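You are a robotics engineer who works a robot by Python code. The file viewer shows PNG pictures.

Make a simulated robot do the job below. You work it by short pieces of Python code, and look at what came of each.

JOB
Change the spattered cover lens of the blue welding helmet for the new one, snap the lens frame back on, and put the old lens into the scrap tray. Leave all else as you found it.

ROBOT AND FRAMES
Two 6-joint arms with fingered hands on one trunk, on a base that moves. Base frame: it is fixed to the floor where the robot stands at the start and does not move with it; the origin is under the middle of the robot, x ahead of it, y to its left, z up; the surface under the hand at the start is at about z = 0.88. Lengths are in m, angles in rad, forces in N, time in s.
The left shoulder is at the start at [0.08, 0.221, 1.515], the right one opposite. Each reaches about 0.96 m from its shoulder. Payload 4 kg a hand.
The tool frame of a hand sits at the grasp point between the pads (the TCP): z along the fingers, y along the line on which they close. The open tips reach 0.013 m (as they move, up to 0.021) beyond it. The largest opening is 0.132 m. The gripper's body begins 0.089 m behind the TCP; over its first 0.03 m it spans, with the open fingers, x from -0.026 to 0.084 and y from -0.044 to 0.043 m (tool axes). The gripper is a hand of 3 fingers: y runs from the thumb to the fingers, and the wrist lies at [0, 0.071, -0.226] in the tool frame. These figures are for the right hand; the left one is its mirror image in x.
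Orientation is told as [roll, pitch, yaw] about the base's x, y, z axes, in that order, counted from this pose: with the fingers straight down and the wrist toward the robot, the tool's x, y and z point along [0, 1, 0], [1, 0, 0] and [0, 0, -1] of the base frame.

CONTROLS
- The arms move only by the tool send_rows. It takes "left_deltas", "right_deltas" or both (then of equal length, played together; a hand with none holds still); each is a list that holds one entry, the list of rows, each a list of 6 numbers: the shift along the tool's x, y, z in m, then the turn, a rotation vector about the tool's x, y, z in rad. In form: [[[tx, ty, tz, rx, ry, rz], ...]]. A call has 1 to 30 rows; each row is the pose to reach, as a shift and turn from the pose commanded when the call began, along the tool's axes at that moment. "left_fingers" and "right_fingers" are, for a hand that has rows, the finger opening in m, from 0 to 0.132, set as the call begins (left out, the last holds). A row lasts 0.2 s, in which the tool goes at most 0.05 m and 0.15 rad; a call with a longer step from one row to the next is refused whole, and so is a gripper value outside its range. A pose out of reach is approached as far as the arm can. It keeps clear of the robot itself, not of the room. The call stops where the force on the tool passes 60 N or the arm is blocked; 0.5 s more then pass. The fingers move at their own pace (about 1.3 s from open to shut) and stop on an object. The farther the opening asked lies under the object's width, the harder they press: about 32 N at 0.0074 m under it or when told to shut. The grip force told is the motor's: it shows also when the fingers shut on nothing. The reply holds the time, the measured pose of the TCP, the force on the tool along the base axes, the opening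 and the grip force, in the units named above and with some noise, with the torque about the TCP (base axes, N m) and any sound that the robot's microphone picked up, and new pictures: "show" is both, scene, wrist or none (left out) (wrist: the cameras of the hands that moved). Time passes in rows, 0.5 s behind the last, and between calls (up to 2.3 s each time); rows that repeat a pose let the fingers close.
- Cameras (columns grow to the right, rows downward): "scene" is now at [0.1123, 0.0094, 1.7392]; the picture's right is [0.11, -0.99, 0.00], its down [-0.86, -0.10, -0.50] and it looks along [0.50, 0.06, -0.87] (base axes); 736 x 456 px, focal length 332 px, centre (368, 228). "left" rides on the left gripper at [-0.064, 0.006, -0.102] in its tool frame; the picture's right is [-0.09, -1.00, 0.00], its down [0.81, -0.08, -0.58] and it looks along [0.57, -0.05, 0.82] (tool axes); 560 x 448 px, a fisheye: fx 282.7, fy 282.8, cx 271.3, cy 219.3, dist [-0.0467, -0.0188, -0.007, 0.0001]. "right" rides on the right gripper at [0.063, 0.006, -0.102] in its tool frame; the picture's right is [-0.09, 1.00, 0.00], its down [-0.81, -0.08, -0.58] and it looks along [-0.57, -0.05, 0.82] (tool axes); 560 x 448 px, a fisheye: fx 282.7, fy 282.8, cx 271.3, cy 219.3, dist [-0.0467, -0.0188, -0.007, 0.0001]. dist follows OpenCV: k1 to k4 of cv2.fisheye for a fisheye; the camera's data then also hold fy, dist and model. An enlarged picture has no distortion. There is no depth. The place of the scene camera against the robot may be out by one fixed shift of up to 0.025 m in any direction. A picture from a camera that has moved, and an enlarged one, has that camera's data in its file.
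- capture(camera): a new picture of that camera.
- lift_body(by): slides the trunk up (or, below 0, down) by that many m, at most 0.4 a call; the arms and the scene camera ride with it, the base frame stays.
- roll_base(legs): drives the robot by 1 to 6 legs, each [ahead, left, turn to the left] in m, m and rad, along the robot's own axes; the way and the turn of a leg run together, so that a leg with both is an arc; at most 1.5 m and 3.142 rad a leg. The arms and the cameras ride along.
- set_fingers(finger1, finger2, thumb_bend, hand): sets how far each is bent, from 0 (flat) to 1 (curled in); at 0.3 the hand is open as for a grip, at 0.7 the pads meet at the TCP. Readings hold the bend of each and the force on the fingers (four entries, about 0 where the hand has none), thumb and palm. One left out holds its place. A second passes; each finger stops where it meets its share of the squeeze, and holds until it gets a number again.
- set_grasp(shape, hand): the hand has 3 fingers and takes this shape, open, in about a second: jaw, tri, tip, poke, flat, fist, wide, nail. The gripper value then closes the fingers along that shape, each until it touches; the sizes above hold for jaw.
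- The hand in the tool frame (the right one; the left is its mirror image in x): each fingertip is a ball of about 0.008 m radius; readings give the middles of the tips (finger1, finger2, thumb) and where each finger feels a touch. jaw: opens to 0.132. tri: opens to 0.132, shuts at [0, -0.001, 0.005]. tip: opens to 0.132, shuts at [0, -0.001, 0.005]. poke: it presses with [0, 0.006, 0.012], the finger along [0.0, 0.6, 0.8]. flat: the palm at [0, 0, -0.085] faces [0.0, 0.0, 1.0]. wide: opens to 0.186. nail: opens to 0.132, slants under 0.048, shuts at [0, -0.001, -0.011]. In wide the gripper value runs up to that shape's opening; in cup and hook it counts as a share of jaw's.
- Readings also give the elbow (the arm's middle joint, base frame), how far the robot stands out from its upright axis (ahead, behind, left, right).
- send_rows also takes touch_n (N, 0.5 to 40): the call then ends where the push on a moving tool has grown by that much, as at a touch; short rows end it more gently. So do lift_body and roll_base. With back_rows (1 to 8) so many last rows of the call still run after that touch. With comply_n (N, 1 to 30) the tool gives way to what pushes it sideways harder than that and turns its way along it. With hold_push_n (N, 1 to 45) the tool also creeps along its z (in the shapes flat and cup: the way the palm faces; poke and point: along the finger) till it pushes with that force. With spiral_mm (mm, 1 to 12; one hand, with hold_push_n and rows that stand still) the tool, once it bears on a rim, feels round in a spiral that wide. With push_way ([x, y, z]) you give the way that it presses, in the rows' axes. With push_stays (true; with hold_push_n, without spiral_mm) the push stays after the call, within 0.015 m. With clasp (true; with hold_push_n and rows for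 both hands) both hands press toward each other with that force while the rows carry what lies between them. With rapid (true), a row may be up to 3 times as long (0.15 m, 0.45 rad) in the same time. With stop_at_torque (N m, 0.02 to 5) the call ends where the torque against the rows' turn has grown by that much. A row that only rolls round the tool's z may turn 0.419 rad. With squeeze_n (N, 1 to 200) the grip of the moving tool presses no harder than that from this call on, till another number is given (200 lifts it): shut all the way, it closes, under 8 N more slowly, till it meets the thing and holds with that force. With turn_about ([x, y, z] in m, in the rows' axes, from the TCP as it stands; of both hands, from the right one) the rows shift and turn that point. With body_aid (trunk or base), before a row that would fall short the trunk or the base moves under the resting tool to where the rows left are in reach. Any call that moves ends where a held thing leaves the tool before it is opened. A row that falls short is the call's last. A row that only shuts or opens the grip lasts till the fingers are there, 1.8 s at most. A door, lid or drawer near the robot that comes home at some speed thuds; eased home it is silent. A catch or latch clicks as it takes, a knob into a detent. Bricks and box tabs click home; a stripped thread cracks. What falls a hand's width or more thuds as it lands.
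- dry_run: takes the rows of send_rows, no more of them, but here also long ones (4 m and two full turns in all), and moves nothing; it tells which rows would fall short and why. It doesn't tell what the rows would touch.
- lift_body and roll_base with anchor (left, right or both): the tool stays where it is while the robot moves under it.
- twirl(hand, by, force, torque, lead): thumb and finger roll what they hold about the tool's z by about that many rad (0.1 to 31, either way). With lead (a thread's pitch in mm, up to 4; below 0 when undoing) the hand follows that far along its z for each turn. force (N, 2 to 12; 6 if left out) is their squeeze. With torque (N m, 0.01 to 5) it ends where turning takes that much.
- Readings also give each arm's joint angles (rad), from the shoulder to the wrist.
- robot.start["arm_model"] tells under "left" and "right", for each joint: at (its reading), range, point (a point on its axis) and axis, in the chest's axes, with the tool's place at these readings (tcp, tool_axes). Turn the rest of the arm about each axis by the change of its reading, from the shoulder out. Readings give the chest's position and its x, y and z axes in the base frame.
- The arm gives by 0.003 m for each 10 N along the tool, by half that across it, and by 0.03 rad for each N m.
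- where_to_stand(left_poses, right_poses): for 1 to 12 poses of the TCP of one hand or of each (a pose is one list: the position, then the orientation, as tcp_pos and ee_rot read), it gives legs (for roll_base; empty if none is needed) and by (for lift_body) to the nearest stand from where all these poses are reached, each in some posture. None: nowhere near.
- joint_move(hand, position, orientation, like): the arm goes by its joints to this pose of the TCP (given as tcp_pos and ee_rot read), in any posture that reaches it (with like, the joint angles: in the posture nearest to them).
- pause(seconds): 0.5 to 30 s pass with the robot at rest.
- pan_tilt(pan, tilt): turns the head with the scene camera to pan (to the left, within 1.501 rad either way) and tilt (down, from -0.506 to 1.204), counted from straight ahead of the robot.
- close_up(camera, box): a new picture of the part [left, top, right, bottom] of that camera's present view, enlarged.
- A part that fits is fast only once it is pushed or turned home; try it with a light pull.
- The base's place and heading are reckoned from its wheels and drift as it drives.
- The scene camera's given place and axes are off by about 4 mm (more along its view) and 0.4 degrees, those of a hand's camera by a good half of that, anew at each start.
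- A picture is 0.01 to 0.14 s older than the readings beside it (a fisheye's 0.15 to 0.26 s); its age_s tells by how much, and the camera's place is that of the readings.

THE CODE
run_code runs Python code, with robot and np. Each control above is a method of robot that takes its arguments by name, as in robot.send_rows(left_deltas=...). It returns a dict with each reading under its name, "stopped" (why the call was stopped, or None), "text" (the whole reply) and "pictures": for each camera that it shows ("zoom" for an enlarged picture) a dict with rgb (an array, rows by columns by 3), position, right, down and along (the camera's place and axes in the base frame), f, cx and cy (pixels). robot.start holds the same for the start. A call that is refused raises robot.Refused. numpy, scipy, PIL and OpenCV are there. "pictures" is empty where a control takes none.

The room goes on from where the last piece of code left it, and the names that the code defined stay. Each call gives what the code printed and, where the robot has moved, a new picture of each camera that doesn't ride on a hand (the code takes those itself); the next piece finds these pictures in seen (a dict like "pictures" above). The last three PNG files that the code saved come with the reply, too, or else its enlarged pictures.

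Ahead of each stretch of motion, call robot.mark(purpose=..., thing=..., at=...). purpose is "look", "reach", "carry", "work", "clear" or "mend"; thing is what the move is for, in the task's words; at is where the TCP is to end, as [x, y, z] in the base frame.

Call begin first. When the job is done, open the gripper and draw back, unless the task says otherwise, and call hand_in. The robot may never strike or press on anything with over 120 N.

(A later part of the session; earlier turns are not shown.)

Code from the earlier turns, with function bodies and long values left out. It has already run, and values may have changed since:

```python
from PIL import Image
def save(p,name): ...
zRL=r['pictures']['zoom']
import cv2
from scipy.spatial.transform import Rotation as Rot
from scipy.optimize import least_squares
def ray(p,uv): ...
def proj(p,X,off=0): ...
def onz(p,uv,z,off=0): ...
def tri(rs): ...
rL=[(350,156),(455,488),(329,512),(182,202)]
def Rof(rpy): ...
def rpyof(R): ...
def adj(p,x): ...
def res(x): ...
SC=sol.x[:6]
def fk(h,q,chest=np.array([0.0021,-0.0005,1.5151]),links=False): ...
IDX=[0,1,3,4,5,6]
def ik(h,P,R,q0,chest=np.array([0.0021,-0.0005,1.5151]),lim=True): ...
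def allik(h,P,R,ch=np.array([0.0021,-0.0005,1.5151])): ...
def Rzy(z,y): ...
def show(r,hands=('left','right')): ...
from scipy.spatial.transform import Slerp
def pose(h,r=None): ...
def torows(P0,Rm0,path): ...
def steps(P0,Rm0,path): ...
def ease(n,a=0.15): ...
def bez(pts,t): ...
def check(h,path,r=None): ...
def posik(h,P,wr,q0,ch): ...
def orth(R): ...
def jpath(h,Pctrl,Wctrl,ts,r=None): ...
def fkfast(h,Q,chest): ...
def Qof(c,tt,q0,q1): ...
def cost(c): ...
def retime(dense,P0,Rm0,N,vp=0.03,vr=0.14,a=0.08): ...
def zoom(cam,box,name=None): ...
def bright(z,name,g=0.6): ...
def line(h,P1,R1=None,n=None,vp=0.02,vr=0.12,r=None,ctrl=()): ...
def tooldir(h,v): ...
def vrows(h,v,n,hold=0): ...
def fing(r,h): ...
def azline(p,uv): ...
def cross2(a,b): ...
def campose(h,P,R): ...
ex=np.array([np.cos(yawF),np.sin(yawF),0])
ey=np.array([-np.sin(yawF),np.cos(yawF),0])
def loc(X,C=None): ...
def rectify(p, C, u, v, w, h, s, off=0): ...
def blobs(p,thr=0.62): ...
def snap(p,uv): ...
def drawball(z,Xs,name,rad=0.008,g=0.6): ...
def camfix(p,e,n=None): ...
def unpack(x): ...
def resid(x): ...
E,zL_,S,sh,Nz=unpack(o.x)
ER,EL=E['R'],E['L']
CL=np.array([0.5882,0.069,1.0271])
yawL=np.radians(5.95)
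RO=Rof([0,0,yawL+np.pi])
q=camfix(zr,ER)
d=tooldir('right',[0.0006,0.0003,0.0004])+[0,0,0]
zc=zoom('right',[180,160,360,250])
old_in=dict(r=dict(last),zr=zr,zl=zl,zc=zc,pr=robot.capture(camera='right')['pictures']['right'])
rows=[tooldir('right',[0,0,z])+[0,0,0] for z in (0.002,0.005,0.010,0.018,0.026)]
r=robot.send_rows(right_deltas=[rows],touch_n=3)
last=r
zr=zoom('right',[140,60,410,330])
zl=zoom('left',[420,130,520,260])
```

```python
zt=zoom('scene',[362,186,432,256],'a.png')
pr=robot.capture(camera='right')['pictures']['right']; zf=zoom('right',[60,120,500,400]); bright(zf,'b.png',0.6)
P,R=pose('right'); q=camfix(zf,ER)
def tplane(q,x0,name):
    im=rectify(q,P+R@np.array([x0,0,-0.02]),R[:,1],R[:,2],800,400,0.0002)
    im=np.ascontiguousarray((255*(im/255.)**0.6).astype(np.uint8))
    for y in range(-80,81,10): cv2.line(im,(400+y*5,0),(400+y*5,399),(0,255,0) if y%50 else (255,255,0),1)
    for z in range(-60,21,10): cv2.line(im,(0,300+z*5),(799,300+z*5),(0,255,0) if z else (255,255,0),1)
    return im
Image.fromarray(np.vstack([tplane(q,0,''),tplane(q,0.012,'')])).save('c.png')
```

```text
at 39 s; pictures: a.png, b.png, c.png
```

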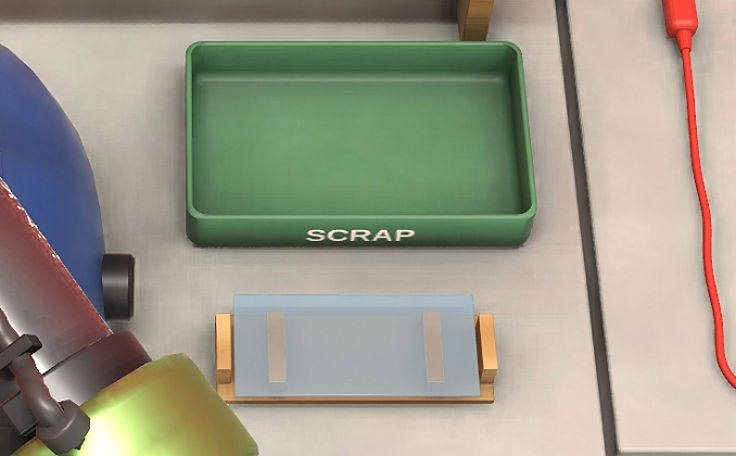

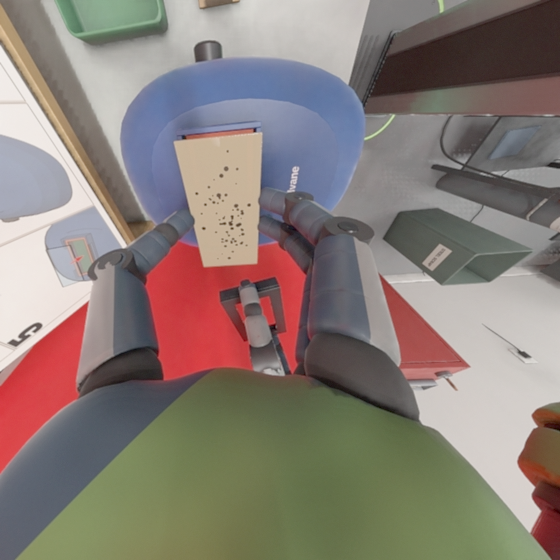

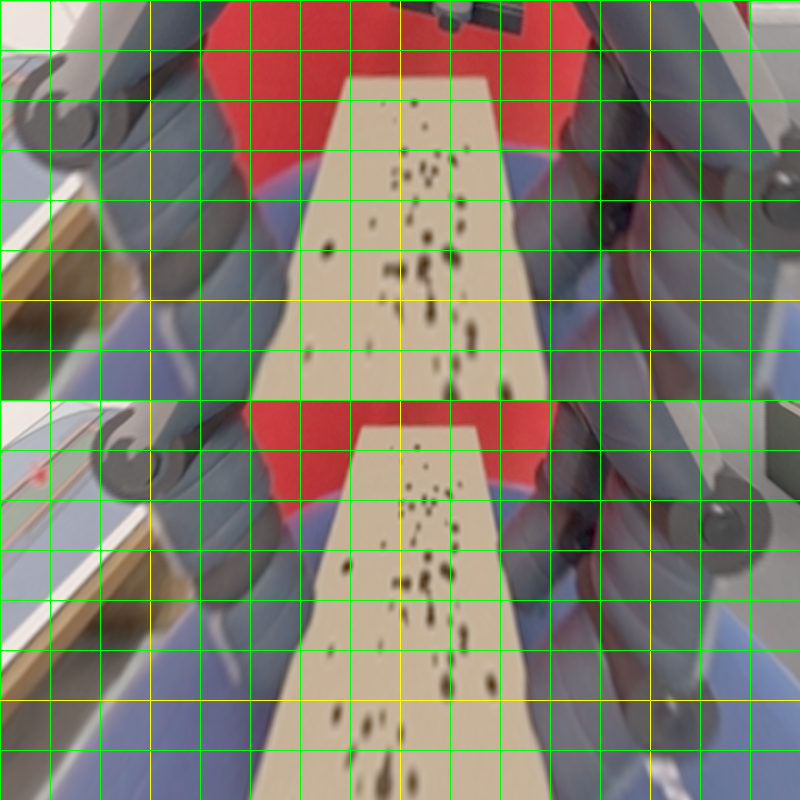

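```python
zta=adj(zt,SC)
T=np.array([onz(zta,a,0.906) for a in [(191,46),(518,46),(531,214),(191,214)]]); print(T,T.mean(0),[round(float(np.linalg.norm(T[i]-T[(i+1)%4])),4) for i in range(4)],np.degrees(np.arctan2(*(T[0]-T[1]+T[3]-T[2])[[1,0]]))-90)
Ln=np.array([onz(zta,a,0.8973) for a in [(234,295),(472,295),(480,396),(235,397)]]); print(Ln,Ln.mean(0),np.degrees(np.arctan2(*(Ln[0]-Ln[1]+Ln[3]-Ln[2])[[1,0]]))-90)
q=camfix(zRL,ER)
for z in (0.895,0.897,0.899):
    Q=np.array([onz(q,a,z) for a in rL]); print(z,Q.mean(0),[round(float(np.linalg.norm(Q[i]-Q[(i+1)%4])),4) for i in range(4)],np.degrees(np.arctan2(*(Q[0]-Q[1]+Q[3]-Q[2])[[1,0]]))-90)
print('board foot',onz(zta,(473,40),0.88))
CT=T.mean(0); RT=Rof([0,0,np.radians(7)+np.pi])
P0,Rm0=pose('right'); sl=Slerp([0,1],Rot.from_matrix([Rm0,RT])); PT=np.array([CT[0],CT[1],0.945])
path=[(bez([P0,[0.61,-0.04,1.075],[0.70,-0.135,1.04],PT],t),sl(min(t,1)).as_matrix()) for t in ease(13)]
for (p,_),(qq,e) in zip(path,check('right',path)): print(np.round(p,3),np.round(qq[IDX],2),round(e,4))
rows=torows(P0,Rm0,path); print(steps(P0,Rm0,path)); print(robot.dry_run(right_deltas=[rows+torows(P0,Rm0,[(PT-[0,0,0.035],RT)])])['text'])
```

```text
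[[ 0.7516 -0.0611  0.906 ]
 [ 0.7714 -0.2163  0.906 ]
 [ 0.6772 -0.2262  0.906 ]
 [ 0.6577 -0.0722  0.906 ]] [ 0.7145 -0.1439  0.906 ] [0.1565, 0.0947, 0.1552, 0.0945] 7.235251562816742
[[ 0.6229 -0.096   0.8973]
 [ 0.6363 -0.2025  0.8973]
 [ 0.5856 -0.2087  0.8973]
 [ 0.5717 -0.102   0.8973]] [ 0.6041 -0.1523  0.8973] 7.305964489364229
0.895 [ 0.6038 -0.1547  0.895 ] [0.1083, 0.0511, 0.1081, 0.0512] 7.233318883296448
0.897 [ 0.6045 -0.154   0.897 ] [0.1072, 0.0505, 0.107, 0.0506] 7.2333188832964055
0.899 [ 0.6051 -0.1534  0.899 ] [0.106, 0.05, 0.1059, 0.0501] 7.2333188832964055
board foot [ 0.7919 -0.1969  0.88  ]
[0.591 0.056 1.059] [-0.75  0.58  1.28 -0.41 -1.3  -2.5 ] 0.0
[0.599 0.029 1.061] [-0.71  0.55  1.35 -0.38 -1.31 -2.55] 0.0
[0.609 0.003 1.061] [-0.66  0.52  1.39 -0.36 -1.31 -2.6 ] 0.0
[ 0.621 -0.021  1.059] [-0.62  0.51  1.41 -0.33 -1.29 -2.65] 0.0
[ 0.634 -0.044  1.054] [-0.57  0.5   1.41 -0.3  -1.27 -2.69] 0.0
[ 0.647 -0.065  1.048] [-0.52  0.49  1.39 -0.27 -1.24 -2.73] 0.0
[ 0.661 -0.084  1.038] [-0.48  0.5   1.36 -0.25 -1.2  -2.77] 0.0
[ 0.674 -0.101  1.027] [-0.44  0.5   1.32 -0.22 -1.16 -2.8 ] 0.0
[ 0.686 -0.116  1.013] [-0.41  0.51  1.26 -0.21 -1.1  -2.82] 0.0
[ 0.697 -0.128  0.997] [-0.38  0.53  1.19 -0.19 -1.04 -2.84] 0.0
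[ 0.706 -0.137  0.978] [-0.36  0.54  1.11 -0.19 -0.98 -2.85] 0.0
[ 0.712 -0.142  0.957] [-0.35  0.56  1.01 -0.18 -0.9  -2.85] 0.0
[ 0.714 -0.144  0.945] [-0.34  0.57  0.96 -0.19 -0.86 -2.85] 0.0
(np.float64(0.02785862485732029), 0.001228008531051095)
every row is in reach
right fingertips at the last pose, as now bent (base frame): [[0.684, -0.161, 0.906], [0.681, -0.137, 0.906], [0.746, -0.141, 0.908]]
at 39 s; pictures: scene
```

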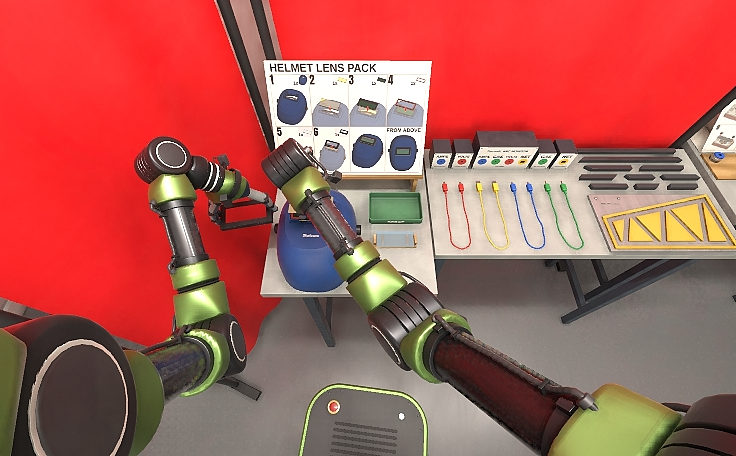

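```python
PT=np.array([CT[0]+0.0005,CT[1],0.909])
path=[(bez([P0,[0.61,-0.05,1.08],[0.712,-0.143,1.06],[PT[0],PT[1],0.95],PT],t),sl(min(t,1)).as_matrix()) for t in ease(15,0.2)]
for p,_ in path: print(np.round(p,3))
rows=torows(P0,Rm0,path); print(steps(P0,Rm0,path)); d=robot.dry_run(right_deltas=[rows]); assert 'every row is in reach' in d['text']
robot.mark(purpose='carry',thing='spattered cover lens',at=[float(x) for x in PT])
r=robot.send_rows(right_deltas=[rows]); last=r; show(r,['right']); fing(r,'right')
pr=robot.capture(camera='right')['pictures']['right']; bright(pr,'a.png',0.75)
zl=zoom('left',[420,130,520,260]); bright(zl,'b.png',0.75)
zs=zoom('scene',[273,186,353,236],'c.png')
```

```text
[0.591 0.055 1.059]
[0.599 0.029 1.063]
[ 0.612 -0.003  1.064]
[ 0.627 -0.032  1.062]
[ 0.643 -0.058  1.057]
[ 0.659 -0.08   1.048]
[ 0.673 -0.099  1.035]
[ 0.686 -0.114  1.02 ]
[ 0.696 -0.125  1.002]
[ 0.704 -0.134  0.983]
[ 0.71  -0.139  0.963]
[ 0.713 -0.142  0.944]
[ 0.715 -0.144  0.926]
[ 0.715 -0.144  0.915]
[ 0.715 -0.144  0.909]
(np.float64(0.034620813821551064), 0.0011063884553797203)
t 42.2 stopped None
right pos [0.7088, -0.1453, 0.9063] rot [-0.002, 0.037, -3.027] F [-17.5, -3.1, 2.4] M [0.09, -0.9, -0.01] w 0.0469 ff 6.1 q [-0.347, 0.557, 0.0, 0.873, -0.236, -0.721, -2.787]
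   right joints allow a turn about the tool's z of: [0.698, 0.0]
   trunk travel left (down, up): [-0.768, 0.072]
   robot x, y, heading: [0.0207, -0.1311, 0.002]
   chest position: [0.0212, -0.1264, 1.5147]
{'right_finger_force': 6.1, 'right_bend': [0.55, 0.55, 0.57], 'right_finger forces': [6.7, 4.5, 0.0, 0.1, 27.0, 0.1], 'right_fingertips': [[0.0119, 0.0331, 0.0047], [-0.0123, 0.0328, 0.0056], [-0.0003, -0.0304, 0.0043]], 'right_touch': [[0.0117, 0.0348, 0.0009], [-0.0108, 0.0318, 0.0007], [-0.0003, -0.0644, -0.0488]]}
at 42 s; pictures: scene, a.png, b.png, c.png
```

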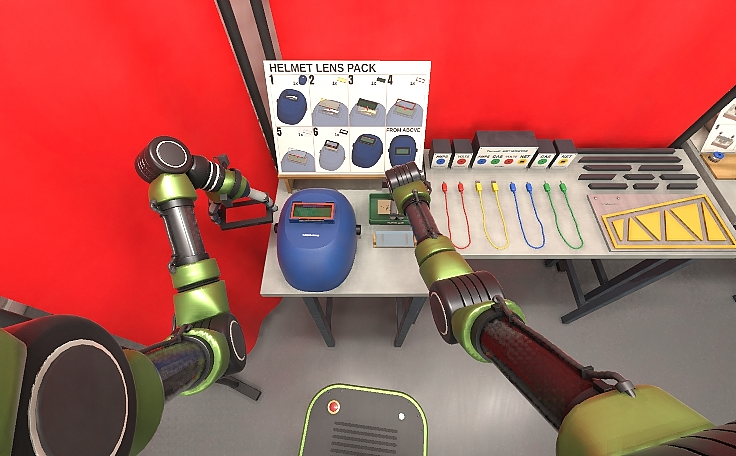

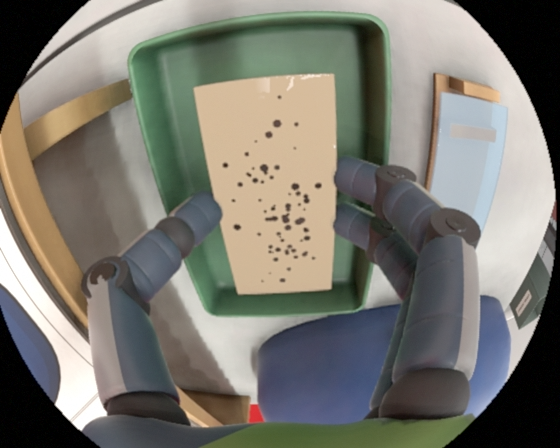

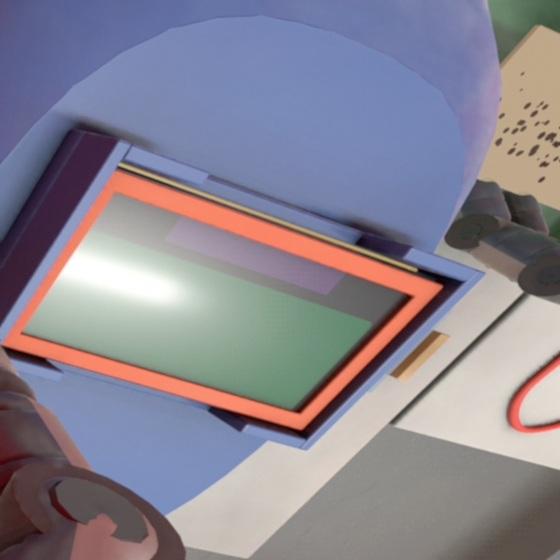

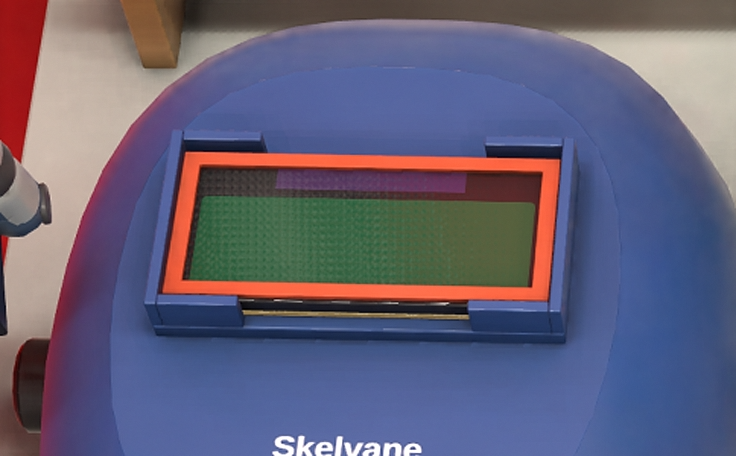

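```python
Pc,Rc=PT,RT   # commanded pose
R1=Rot.from_rotvec(-0.07*(RT@np.array([-1.,0,0]))).as_matrix()@RT; print(R1[:,2])
P1=PT+np.array([-0.008,-0.001,0.012]); sl=Slerp([0,1],Rot.from_matrix([Rc,R1]))
rows=torows(Pc,Rc,[(Pc+(P1-Pc)*t,sl(t).as_matrix()) for t in (0.4,0.8,1.0)])
assert R1[0,2]>0.05
robot.mark(purpose='mend',thing='spattered cover lens',at=[float(x) for x in P1])
r=robot.send_rows(right_deltas=[rows]); last=r; show(r,['right']); fing(r,'right')
pr=robot.capture(camera='right')['pictures']['right']; bright(pr,'a.png',0.75)
zs=zoom('scene',[255,50,445,260],'b.png')
```

```text
[ 0.0694  0.0085 -0.9976]
t 42.9 stopped stopped in row 2 (right hand): the held thing left the tool; the commanded pose is now the measured one
right pos [0.7114, -0.1454, 0.9085] rot [0.004, 0.022, -3.02] F [0.6, -0.7, -0.1] M [-0.04, -0.01, 0.01] w 0.0311 ff 6.4 q [-0.347, 0.565, 0.0, 0.86, -0.23, -0.73, -2.798]
   right joints allow a turn about the tool's z of: [0.873, 0.0]
   trunk travel left (down, up): [-0.767, 0.073]
   robot x, y, heading: [0.0209, -0.1311, 0.002]
   chest position: [0.0243, -0.1258, 1.5159]
   stopped in row 2 (right hand): the held thing left the tool; the commanded pose is now the measured one
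{'right_finger_force': 6.4, 'right_bend': [0.62, 0.62, 0.61], 'right_finger forces': [0.0, 0.1, 0.1, 0.0, 0.1, 0.0], 'right_fingertips': [[0.0117, 0.0204, 0.0035], [-0.0116, 0.0213, 0.0035], [0.0009, -0.0195, 0.0023]]}
at 44 s; pictures: scene, a.png, b.png
```

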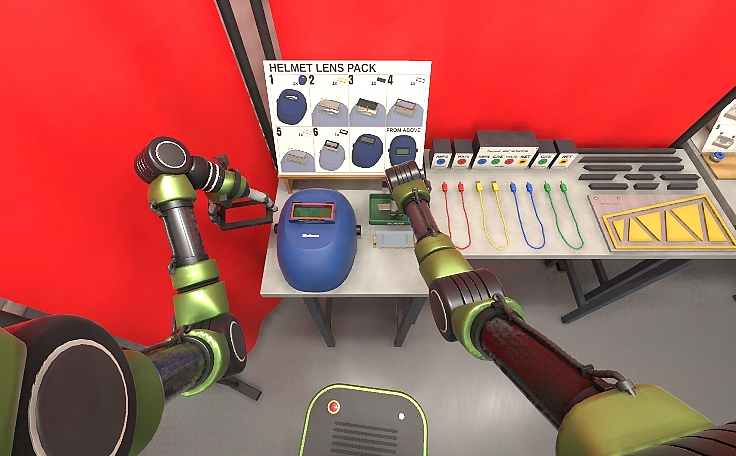

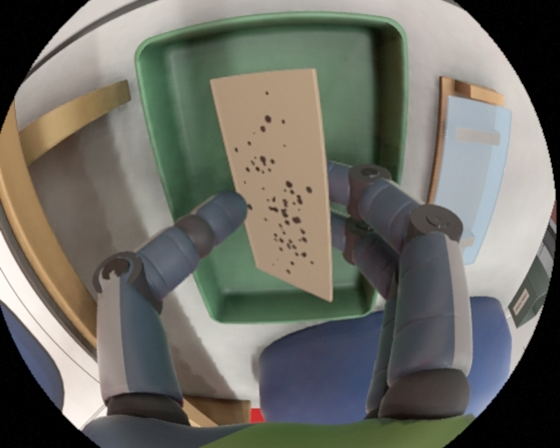

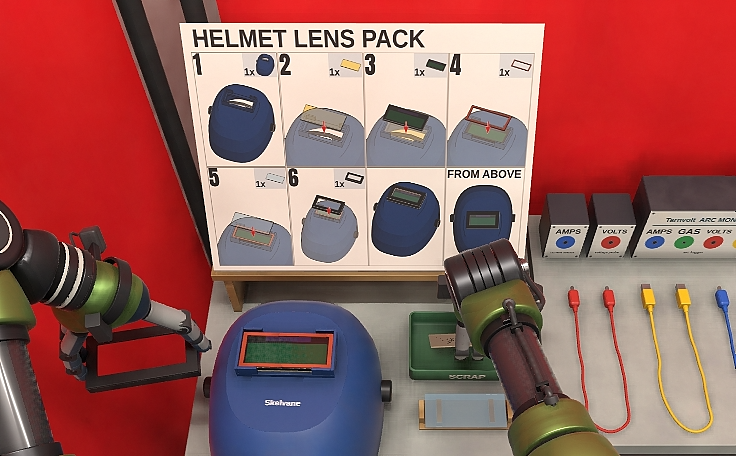

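```python
zr=zoom('right',[125,10,425,330]); bright(zr,'a.png',0.75)
zs=zoom('scene',[360,186,432,232],'b.png')
zl=zoom('left',[490,100,550,190]); bright(zl,'c.png',0.7)
print({k:v for k,v in zr.items() if k!='rgb'})
```

```text
{'position': array([ 0.7106, -0.2079,  1.0079]), 'right': array([-0.9994, -0.0257, -0.0216]), 'down': array([-0.0335,  0.818 ,  0.5743]), 'along': array([ 0.0029,  0.5748, -0.8183]), 'f': 324.3, 'cx': 269.0, 'cy': 399.8, 'age_s': 0.18}
at 44 s; pictures: a.png, b.png, c.png
```

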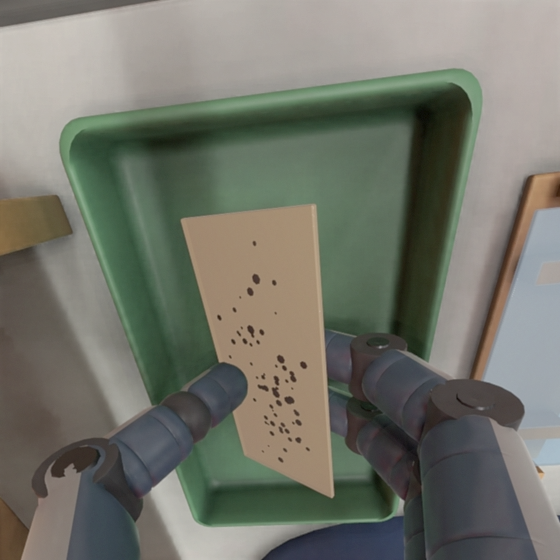

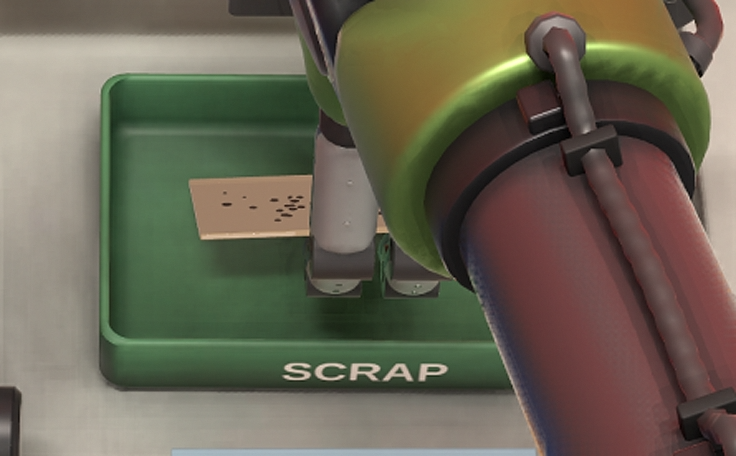

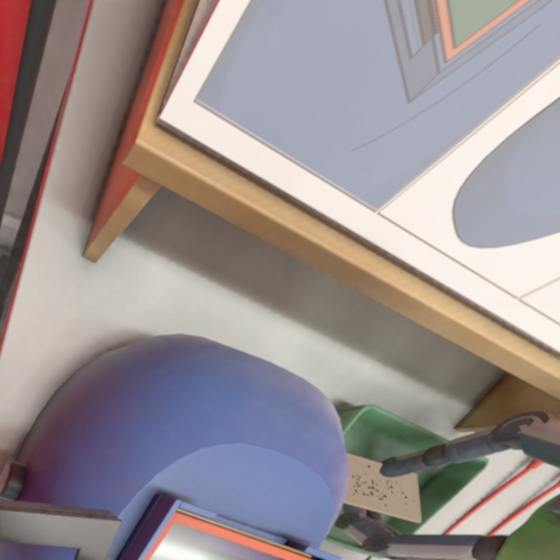

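```python
q=camfix(zr,ER); cs=[(182,219),(312,205),(331,496),(245,455)]
obj=np.array([[0.0255,-0.054,0],[-0.0255,-0.054,0],[-0.0255,0.054,0],[0.0255,0.054,0]])
def fitrect(q,cs,x0,obj=obj):
    def f(x):
        X=obj@Rot.from_rotvec(x[3:]).as_matrix().T+x[:3]; return np.concatenate([proj(q,a)-b for a,b in zip(X,cs)])
    o=least_squares(f,x0,x_scale=[.001]*3+[.01]*3); return o.x,obj@Rot.from_rotvec(o.x[3:]).as_matrix().T+o.x[:3],o.fun
x,X,e=fitrect(q,cs,[0.71,-0.145,0.90,0,0.6,0.1]); print(x,X,e)
print([np.round(proj(adj(zs,SC),a)) for a in X])
T2=np.array([onz(q,a,0.906) for a in [(68,128),(472,78),(394,517),(198,521)]]); print(T2,T2.mean(0))
P,R=pose('right'); print([P+R@np.array(t) for t in last['right_fingertips']])
```

```text
[ 0.7132 -0.1455  0.8999 -0.0506  0.6511  0.1746] [[ 0.7427 -0.1949  0.884 ]
 [ 0.7028 -0.2024  0.9149]
 [ 0.6837 -0.0961  0.9158]
 [ 0.7235 -0.0887  0.8848]] [ 0.0292  0.4494  0.0256 -0.1917  0.384   0.393  -0.5668 -0.7652]
[array([523., 178.]), array([553., 230.]), array([196., 244.]), array([182., 191.])]
[[ 0.7622 -0.2159  0.906 ]
 [ 0.6693 -0.2268  0.906 ]
 [ 0.6476 -0.0699  0.906 ]
 [ 0.7461 -0.0609  0.906 ]] [ 0.7063 -0.1434  0.906 ]
[array([ 0.6927, -0.1595,  0.9046]), array([ 0.6889, -0.1365,  0.9045]), array([ 0.7309, -0.1439,  0.9066])]
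at 44 s; pictures: none, as the robot has not moved
```

```python
robot.mark(purpose='clear',thing='spattered cover lens',at=[0.7035,-0.146,0.9085])
r=robot.send_rows(right_deltas=[vrows('right',[-0.008,-0.001,0],2,hold=1)],right_fingers=0.045); last=r; show(r,['right']); fing(r,'right')
zr=zoom('right',[125,10,425,330]); bright(zr,'a.png',0.75)
zs=zoom('scene',[360,186,432,232],'b.png')
```

```text
t 44.9 stopped None
right pos [0.7036, -0.1452, 0.9075] rot [0.002, 0.021, -3.021] F [-0.2, 0.1, 1.8] M [0.01, 0.07, 0.0] w 0.0442 ff 0.1 q [-0.351, 0.536, 0.0, 0.913, -0.227, -0.754, -2.8]
   right joints allow a turn about the tool's z of: [1.047, 0.0]
   trunk travel left (down, up): [-0.767, 0.073]
   robot x, y, heading: [0.0207, -0.1311, 0.002]
   chest position: [0.0244, -0.1261, 1.5151]
{'right_finger_force': 0.1, 'right_bend': [0.57, 0.57, 0.56], 'right_finger forces': [0.7, 1.5, 0.0, 0.1, 0.0, 0.0], 'right_fingertips': [[0.0118, 0.0297, 0.0047], [-0.0119, 0.0302, 0.0058], [0.0001, -0.0323, 0.004]], 'right_touch': [[0.0111, 0.0457, -0.0018], [-0.012, 0.0455, -0.0021], None]}
at 45 s; pictures: scene, a.png, b.png
```

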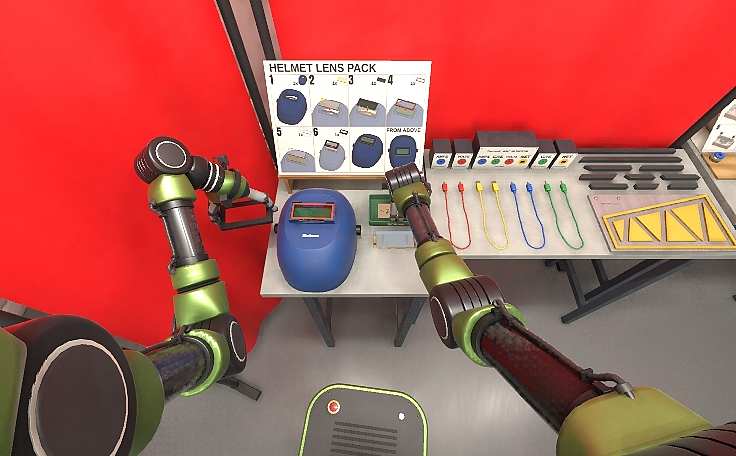

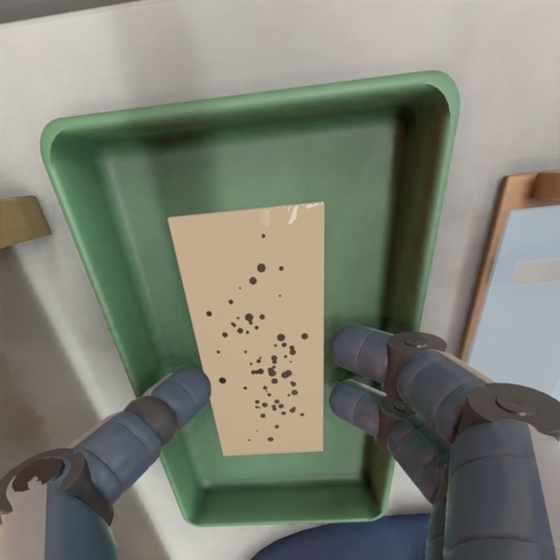

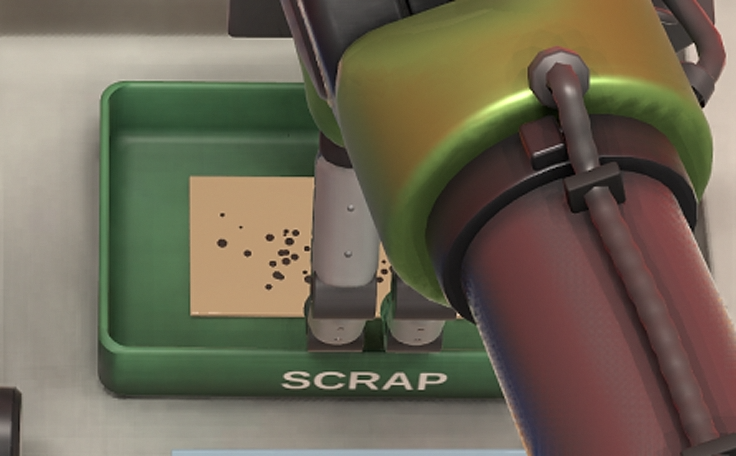

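```python
yawN=np.radians(7.25); RN=Rof([0,0,yawN+np.pi])
rows=line('right',[0.603,-0.152,0.930],RN,n=8,ctrl=[[0.704,-0.145,0.95],[0.65,-0.149,0.94]])
d=robot.dry_run(right_deltas=[rows]); assert 'every row is in reach' in d['text']
robot.mark(purpose='reach',thing='new cover lens',at=[0.603,-0.152,0.930])
r=robot.send_rows(right_deltas=[rows]); last=r; show(r,['right']); fing(r,'right'); fing(r,'left')
zr=zoom('right',[140,40,410,310]); bright(zr,'a.png',0.9)
q=camfix(zr,ER); CN=np.array([0.6041,-0.1523,0.896])
def rc(C,yaw,hx=0.0255,hy=0.054):
    a=np.array([np.cos(yaw),np.sin(yaw),0]); b=np.array([-np.sin(yaw),np.cos(yaw),0]); return [C+sx*hx*a+sy*hy*b for sx,sy in ((1,-1),(-1,-1),(-1,1),(1,1))]
print([np.round(proj(q,X)) for X in rc(CN,yawN)])
```

```text
t 47.2 stopped None
right pos [0.6022, -0.1523, 0.931] rot [0.005, 0.003, -3.015] F [0.2, 0.8, -0.1] M [-0.03, -0.01, -0.01] w 0.0449 ff 0.0 q [-0.41, 0.23, 0.0, 1.447, -0.22, -1.005, -2.805]
   right joints allow a turn about the tool's z of: [2.269, 0.0]
   trunk travel left (down, up): [-0.767, 0.073]
   robot x, y, heading: [0.0207, -0.1311, 0.002]
   chest position: [0.023, -0.1261, 1.5147]
{'right_finger_force': 0.0, 'right_bend': [0.56, 0.56, 0.56], 'right_finger forces': [0.0, 0.0, 0.1, 0.0, 0.1, 0.1], 'right_fingertips': [[0.0118, 0.0297, 0.0047], [-0.012, 0.0309, 0.0055], [0.0001, -0.0323, 0.004]]}
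{'left_finger_force': 31.9, 'left_bend': [0.34, 0.34, 0.33], 'left_finger forces': [15.5, 16.3, 0.0, 0.1, 31.5, 0.1], 'left_fingertips': [[-0.0114, 0.0669, 0.0062], [0.011, 0.067, 0.0061], [-0.0006, -0.0674, 0.0044]], 'left_touch': [[-0.0114, 0.0619, 0.0042], [0.0113, 0.0627, 0.0046], [-0.0009, -0.062, 0.0028]]}
[array([156., 143.]), array([342., 123.]), array([340., 430.]), array([218., 438.])]
at 47 s; pictures: scene, a.png
```

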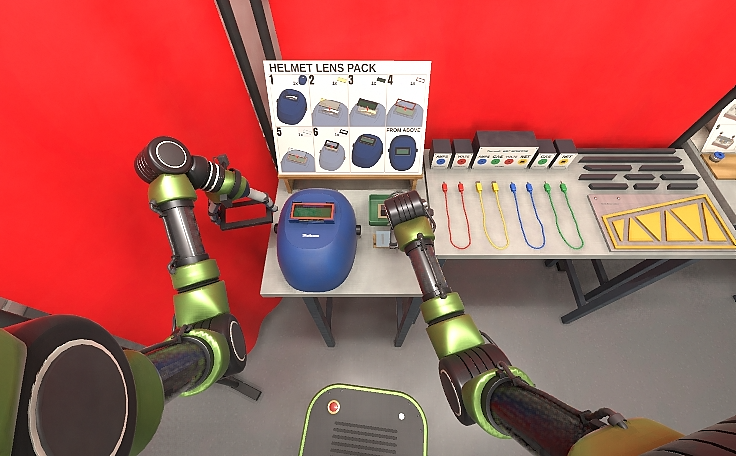

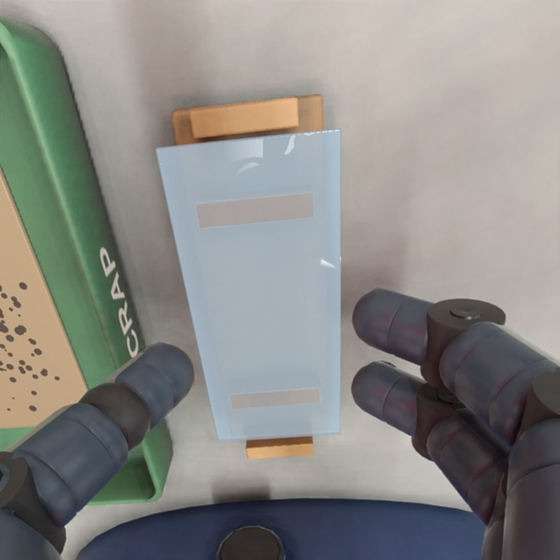

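```python
from scipy.ndimage import map_coordinates, gaussian_filter
def edgefit(p,cs,w=5,spans=None):
    a=gaussian_filter(np.asarray(p['rgb']).astype(float),(0.6,0.6,0)); L=[]
    for i in range(4):
        A,B=np.array(cs[i],float),np.array(cs[(i+1)%4],float); t=(B-A)/np.linalg.norm(B-A); n=np.array([-t[1],t[0]]); pts=[]
        for f in np.linspace(0.06,0.94,45):
            c=A+(B-A)*f; ss=np.arange(-w,w+.01,0.25); xy=c+ss[:,None]*n
            pr_=np.stack([map_coordinates(a[...,k],[xy[:,1],xy[:,0]],order=1) for k in range(3)],-1)
            g=np.linalg.norm(np.gradient(pr_,axis=0),axis=1); j=g.argmax(); k=slice(max(0,j-4),j+5); pts.append(c+n*(ss[k]*g[k]).sum()/g[k].sum())
        pts=np.array(pts,np.float32); v=cv2.fitLine(pts,cv2.DIST_HUBER,0.3,0.01,0.01).ravel(); L.append((v[2:].astype(float),v[:2].astype(float)))
    return [cross2(L[i-1],L[i]) for i in range(4)]
def intool(h,X,r=None):
    P,R=pose(h,r); return (np.array(X)-P)@R
cO=edgefit(old_in['zr'],[(126,102),(381,77),(366,455),(212,464)],w=4); print(np.round(cO,1))
x,X,e=fitrect(camfix(old_in['zr'],ER),cO,[0.588,0.069,1.027,0,0,0.1]); print('old',x,np.round(e,1)); print(intool('right',X,old_in['r']),intool('right',x[:3],old_in['r']))
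cN=edgefit(zr,[(156,148),(341,129),(340,433),(219,439)],w=4); print(np.round(cN,1))
x,X,e=fitrect(camfix(zr,ER),cN,[0.604,-0.152,0.896,0,0,0.12]); print('new',x,np.round(e,1)); print(X)
print('tray near rim',[onz(camfix(zr,ER),a,0.906) for a in [(40,150),(100,300),(152,495)]])
zs=zoom('scene',[360,186,432,256],'b.png')
```

```text
[[124.  102.2]
 [380.8  76.1]
 [364.4 453.3]
 [211.7 463.2]]
old [ 0.5876  0.0681  1.0285  0.009  -0.0034  0.1057] [ 0.   0.1  0.  -0.1  0.1 -0.  -0.2 -0. ]
[[ 0.0541 -0.0246  0.0009]
 [ 0.054   0.0264  0.0012]
 [-0.054   0.0262  0.0002]
 [-0.0539 -0.0248 -0.0001]] [0.     0.0008 0.0006]
[[154.8 147.2]
 [339.8 128.3]
 [339.8 433.1]
 [218.3 441.7]]
new [ 0.6043 -0.1512  0.8962  0.0103 -0.0021  0.1299] [ 0.2  0.6  0.1 -0.5  0.2 -0.  -0.6 -0.1]
[[ 0.6366 -0.2014  0.8958]
 [ 0.586  -0.208   0.8956]
 [ 0.572  -0.101   0.8967]
 [ 0.6226 -0.0944  0.8969]]
tray near rim [array([ 0.6638, -0.2009,  0.906 ]), array([ 0.6561, -0.1601,  0.906 ]), array([ 0.6507, -0.0706,  0.906 ])]
at 47 s; pictures: b.png
```

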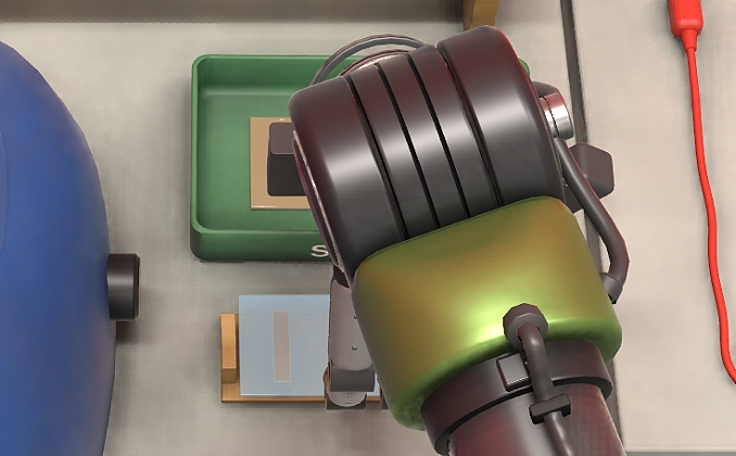

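```python
RN=Rof([0,0,np.radians(7.35)+np.pi])
robot.mark(purpose='reach',thing='new cover lens',at=[0.6028,-0.1514,0.898])
r=robot.send_rows(right_deltas=[line('right',[0.6028,-0.1514,0.898],RN,n=4)],right_fingers=0.057,touch_n=3); last=r; show(r,['right']); fing(r,'right')
zr=zoom('right',[140,60,410,330]); bright(zr,'a.png',0.9)
P,R=pose('right'); q=camfix(zr,ER); g=[proj(q,a) for a in X]
cN=edgefit(zr,g,w=8); cN=edgefit(zr,cN,w=3); x2,X2,e=fitrect(q,cN,x); print('new',x2,np.round(e,1)); print(intool('right',X2),intool('right',x2[:3]))
```

```text
t 49.3 stopped stopped in row 4 (right hand): the force on the tool changed by as much as was asked; the commanded pose now lies on the row's line, as far along as the tool got
right pos [0.6027, -0.1507, 0.9001] rot [-0.003, 0.002, -3.014] F [-1.9, -0.4, -0.5] M [0.01, -0.03, 0.0] w 0.0562 ff 0.1 q [-0.405, 0.237, 0.0, 1.349, -0.223, -0.915, -2.784]
   right joints allow a turn about the tool's z of: [2.793, 0.0]
   trunk travel left (down, up): [-0.768, 0.072]
   robot x, y, heading: [0.0207, -0.1311, 0.002]
   chest position: [0.0233, -0.1261, 1.5147]
   stopped in row 4 (right hand): the force on the tool changed by as much as was asked; the commanded pose now lies on the row's line, as far along as the tool got
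{'right_finger_force': 0.1, 'right_bend': [0.53, 0.53, 0.53], 'right_finger forces': [0.0, 0.1, 0.1, 0.0, 0.5, 0.1], 'right_fingertips': [[0.0117, 0.0352, 0.0046], [-0.0128, 0.0358, 0.0049], [0.0002, -0.0369, 0.0035]], 'right_touch': [None, None, [0.0003, -0.0526, -0.0078]]}
new [ 0.6036 -0.152   0.8974  0.0078 -0.0029  0.1285] [ 0.2  0.7  0.1 -0.5  0.4 -0.  -1.  -0.2]
[[ 0.0554 -0.0262  0.003 ]
 [ 0.0555  0.0248  0.003 ]
 [-0.0525  0.0249  0.0025]
 [-0.0526 -0.0261  0.0025]] [ 0.0014 -0.0007  0.0027]
at 49 s; pictures: scene, a.png
```

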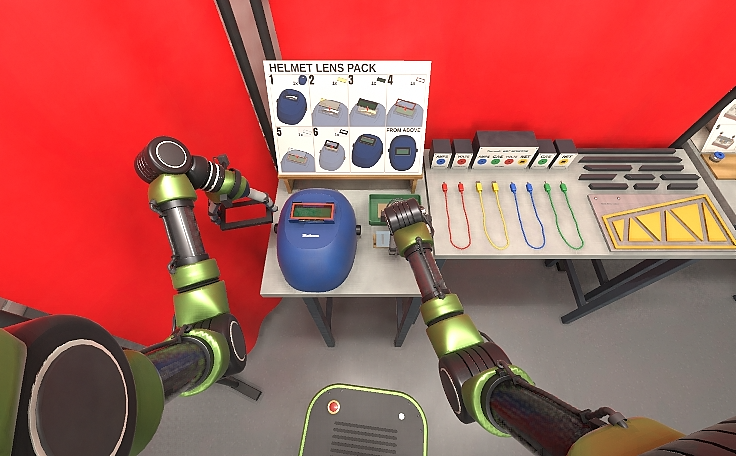

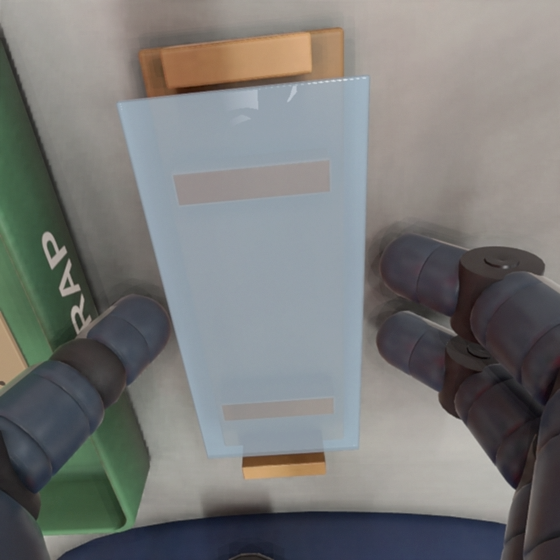

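```python
d=[0.0008,-0.0004,0.0016,0,0,0]
r=robot.send_rows(right_deltas=[[d,d]],right_fingers=0.0,squeeze_n=6); last=r; show(r,['right']); fing(r,'right')
def lens_in_hand(name='a.png',prev=None):
    z=zoom('right',[140,60,410,330]); bright(z,name,0.9); q=camfix(z,ER)
    c=edgefit(z,prev,w=8); c=edgefit(z,c,w=3); P,R=pose('right')
    x,X,e=fitrect(q,c,np.r_[P,0,0,0.12]); print('lens',x,np.round(e,1)); print(np.round(c,1).tolist()); print(intool('right',X),intool('right',x[:3]))
    return z,c,x,X
zr,cN,x2,X2=lens_in_hand(prev=cO)
```

```text
t 50.3 stopped None
right pos [0.6025, -0.1536, 0.8981] rot [-0.005, 0.002, -3.014] F [-0.2, 0.8, 0.0] M [0.01, -0.02, -0.02] w 0.0476 ff 5.7 q [-0.405, 0.241, 0.0, 1.339, -0.223, -0.909, -2.784]
   right joints allow a turn about the tool's z of: [2.618, 0.0]
   trunk travel left (down, up): [-0.768, 0.072]
   robot x, y, heading: [0.0207, -0.1311, 0.002]
   chest position: [0.023, -0.1261, 1.5147]
{'right_finger_force': 5.7, 'right_bend': [0.56, 0.56, 0.56], 'right_finger forces': [2.4, 2.4, 0.0, 0.0, 5.0, 0.0], 'right_fingertips': [[0.0125, 0.0321, 0.005], [-0.0117, 0.0321, 0.0052], [-0.0003, -0.0315, 0.0044]], 'right_touch': [[0.0116, 0.0259, 0.0029], [-0.0118, 0.0259, 0.0032], [-0.0004, -0.0251, 0.004]]}
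lens [ 0.604  -0.1529  0.8965  0.0064 -0.0007  0.1306] [ 0.3  0.9  0.1 -0.7  0.3  0.  -1.  -0.2]
[[119.6, 101.8], [375.5, 75.8], [362.6, 451.1], [211.6, 461.1]]
[[ 0.0534 -0.0273  0.0017]
 [ 0.0535  0.0237  0.0016]
 [-0.0544  0.0241  0.0015]
 [-0.0546 -0.0269  0.0015]] [-0.0005 -0.0016  0.0016]
at 50 s; pictures: scene, a.png
```

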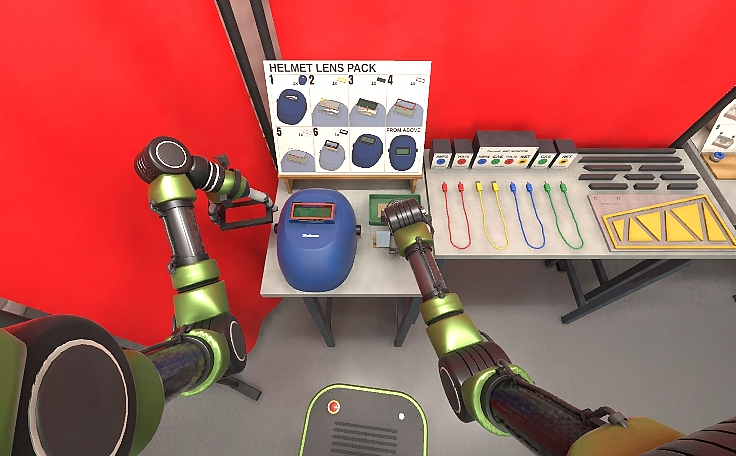

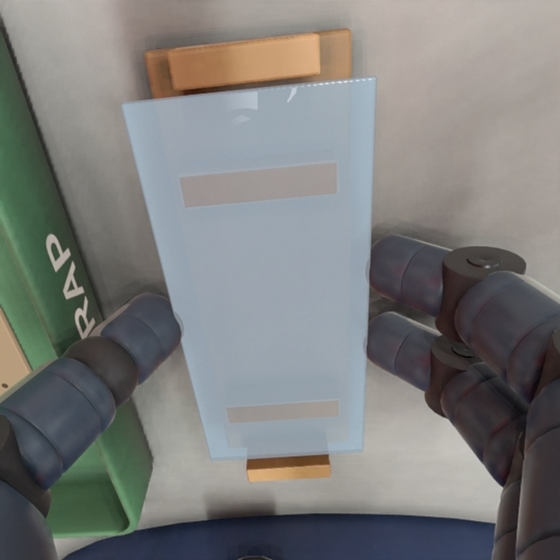

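```python
P0,Rm0=pose('right'); PH=np.array([0.5876,0.0685,1.040]); RH=Rof([0,0,np.radians(5.8)+np.pi])
sl=Slerp([0,1],Rot.from_matrix([Rm0,RH]))
ctrl=[P0,P0+[0,0,0.09],[0.603,-0.15,1.10],[0.592,-0.02,1.09],[0.5876,0.0685,1.085],[0.5876,0.0685,1.07],PH]
path=[(bez(ctrl,t),sl(min(1,max(0,(t-0.1)/0.8))).as_matrix()) for t in np.r_[0.004,0.004+0.996*ease(16,0.25)]]
for p,_ in path: print(np.round(p,4))
rows=torows(P0,Rm0,path); print(steps(P0,Rm0,path)); d=robot.dry_run(right_deltas=[rows]); assert 'every row is in reach' in d['text']
robot.mark(purpose='carry',thing='new cover lens',at=[float(a) for a in PH])
r=robot.send_rows(right_deltas=[rows]); last=r; show(r,['right']); fing(r,'right')
zr,cN,x2,X2=lens_in_hand(prev=cN)
zl=zoom('left',[420,130,520,260]); bright(zl,'b.png',0.75)
bright(old_in['zr'],'c.png',0.75)
```

```text
[ 0.6025 -0.1536  0.9003]
[ 0.6025 -0.1535  0.9152]
[ 0.6025 -0.1523  0.9401]
[ 0.6021 -0.1474  0.9736]
[ 0.6013 -0.1355  1.0072]
[ 0.6    -0.1168  1.0344]
[ 0.5983 -0.0923  1.0547]
[ 0.5962 -0.0638  1.0683]
[ 0.5942 -0.0338  1.0761]
[ 0.5922 -0.0048  1.0791]
[0.5905 0.0209 1.0783]
[0.5892 0.0416 1.0746]
[0.5883 0.0563 1.0686]
[0.5878 0.0648 1.0606]
[0.5876 0.0679 1.0519]
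[0.5876 0.0685 1.0447]
[0.5876 0.0685 1.04  ]
(np.float64(0.035694754509931564), 0.002436832180162454)
t 54.1 stopped None
right pos [0.5885, 0.0699, 1.0379] rot [0.002, -0.002, -3.041] F [-0.4, 1.2, -0.3] M [-0.02, 0.01, 0.01] w 0.0471 ff 5.7 q [-0.778, 0.595, 0.0, 1.204, -0.442, -1.253, -2.44]
   right joints allow a turn about the tool's z of: [1.396, -0.349]
   trunk travel left (down, up): [-0.768, 0.072]
   robot x, y, heading: [0.0207, -0.1311, 0.002]
   chest position: [0.0232, -0.125, 1.5149]
{'right_finger_force': 5.7, 'right_bend': [0.56, 0.56, 0.56], 'right_finger forces': [2.5, 2.5, 0.1, 0.1, 5.4, 0.0], 'right_fingertips': [[0.0117, 0.0311, 0.0055], [-0.0113, 0.0312, 0.0051], [-0.0003, -0.0315, 0.0044]], 'right_touch': [[0.012, 0.0263, 0.0025], [-0.012, 0.0265, 0.0018], [-0.0006, -0.0242, 0.0036]]}
lens [ 0.5875  0.0696  1.0387 -0.0027  0.0427  0.1017] [ 0.1  0.5  0.1 -0.4  0.   0.  -0.4 -0.1]
[[121.5, 101.7], [381.1, 76.1], [365.4, 457.0], [212.2, 461.8]]
[[ 0.0541 -0.0245  0.0004]
 [ 0.0542  0.0264 -0.0017]
 [-0.0538  0.0265 -0.0019]
 [-0.0539 -0.0244  0.0002]] [ 0.0002  0.001  -0.0008]
at 54 s; pictures: scene, a.png, b.png, c.png
```

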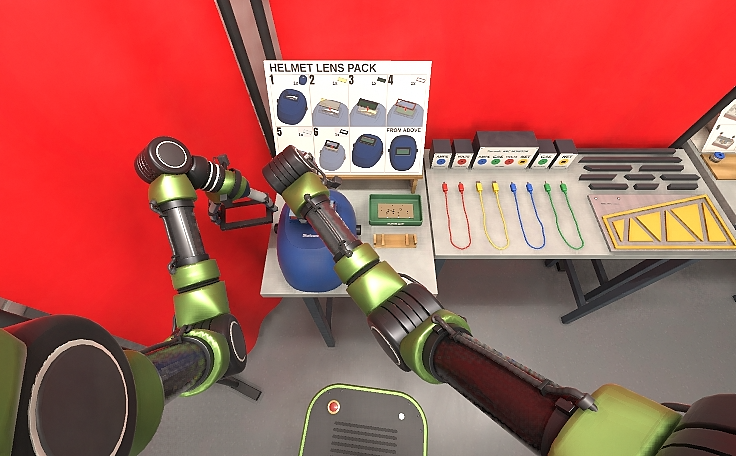

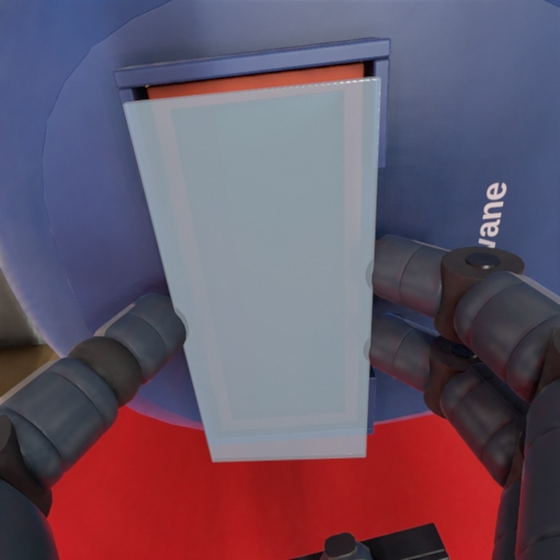

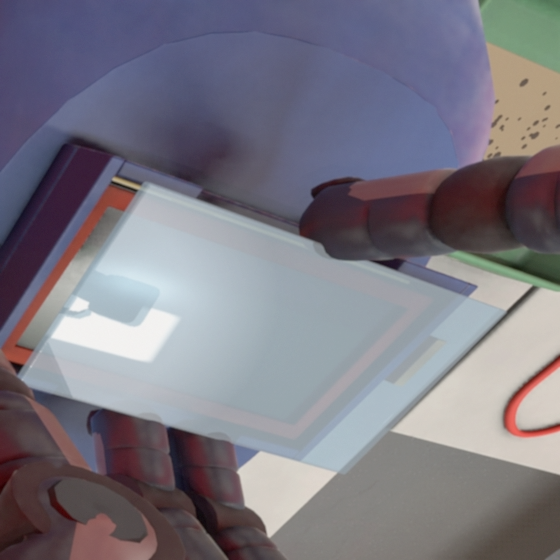

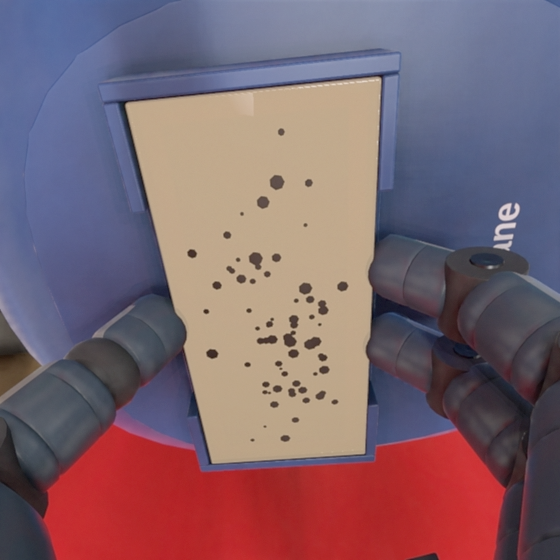

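```python
qO=camfix(old_in['zr'],ER); xO,XO,_=fitrect(qO,cO,[0.588,0.069,1.027,0,0,0.1])
RhO=Rot.from_rotvec(xO[3:]).as_matrix(); Cw=xO[:3]+RhO[:,2]*0.001   # holder frame: old lens centre, wall-top plane
W,H,sc=1300,700,0.0001
refim=rectify(qO,Cw,-RhO[:,1],-RhO[:,0],W,H,sc)
def px(xm,ym): return int(W/2-ym/sc),int(H/2-xm/sc)
def boxmask(bs):
    m=np.zeros((H,W),np.uint8)
    for x0,x1,y0,y1 in bs: cv2.rectangle(m,px(x1,y1),px(x0,y0),1,-1)
    return m>0
def hp(im):
    g=im.astype(np.float32); g=np.log(g+15); return cv2.GaussianBlur(g,(0,0),2.0)-cv2.GaussianBlur(g,(0,0),12)
def register(z,mask,x0=np.zeros(4)):
    q=camfix(z,ER); R_=hp(refim)[mask][::3]
    def im(x):
        Rr=Rot.from_rotvec([0,0,x[3]]).as_matrix()@RhO; return rectify(q,Cw+x[:3],-Rr[:,1],-Rr[:,0],W,H,sc)
    def f(u): return (hp(im(u*[1e-3,1e-3,1e-3,1e-2]))[mask][::3]-R_).ravel()
    from scipy.optimize import minimize
    best=None
    for st in ([0,0,0,0],[0.7,0.7,0,0],[-0.7,0.7,0,0],[0.7,-0.7,0,0],[-0.7,-0.7,0,0]):
        u0=np.array(st,float)+x0/[1e-3,1e-3,1e-3,1e-2]
        def jac(u):
            f0=f(u); return np.stack([(f(u+0.1*np.eye(4)[k])-f0)/0.1 for k in range(4)],1)
        o=least_squares(f,u0,jac=jac,loss='soft_l1',f_scale=0.03,max_nfev=15)
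        if best is None or o.cost<best.cost: best=o
    x=best.x*[1e-3,1e-3,1e-3,1e-2]; return x,im(x),best.cost
mask=boxmask([(-0.032,0.032,-0.061,-0.0545),(-0.032,-0.0275,-0.055,-0.029),(-0.032,-0.0275,0.036,0.061)])
xr,imr,cst=register(zr,mask); print(xr,cst)
Rh=Rot.from_rotvec([0,0,xr[3]]).as_matrix()@RhO; Ch=xO[:3]+xr[:3]
print('new lens corners in holder frame (mm)\n',(X2-Ch)@Rh*1000)
def mark(im):
    a=np.ascontiguousarray((255*(im/255.)**0.65).astype(np.uint8)); cv2.rectangle(a,px(0.0255,0.054),px(-0.0255,-0.054),(0,255,0),1); cv2.rectangle(a,px(0.029,0.058),px(-0.029,-0.058),(255,255,0),1); return a
Image.fromarray(mark(refim)).save('a.png'); Image.fromarray(mark(imr)).save('b.png')
```

```text
[-0.0006  0.      0.0009  0.0039] 66.44459461705685
new lens corners in holder frame (mm)
 [[ 25.7585 -52.6782   8.4872]
 [-25.1846 -52.2565  10.8574]
 [-24.3377  55.7355   9.8465]
 [ 26.6054  55.3138   7.4763]]
at 54 s; pictures: a.png, b.png
```

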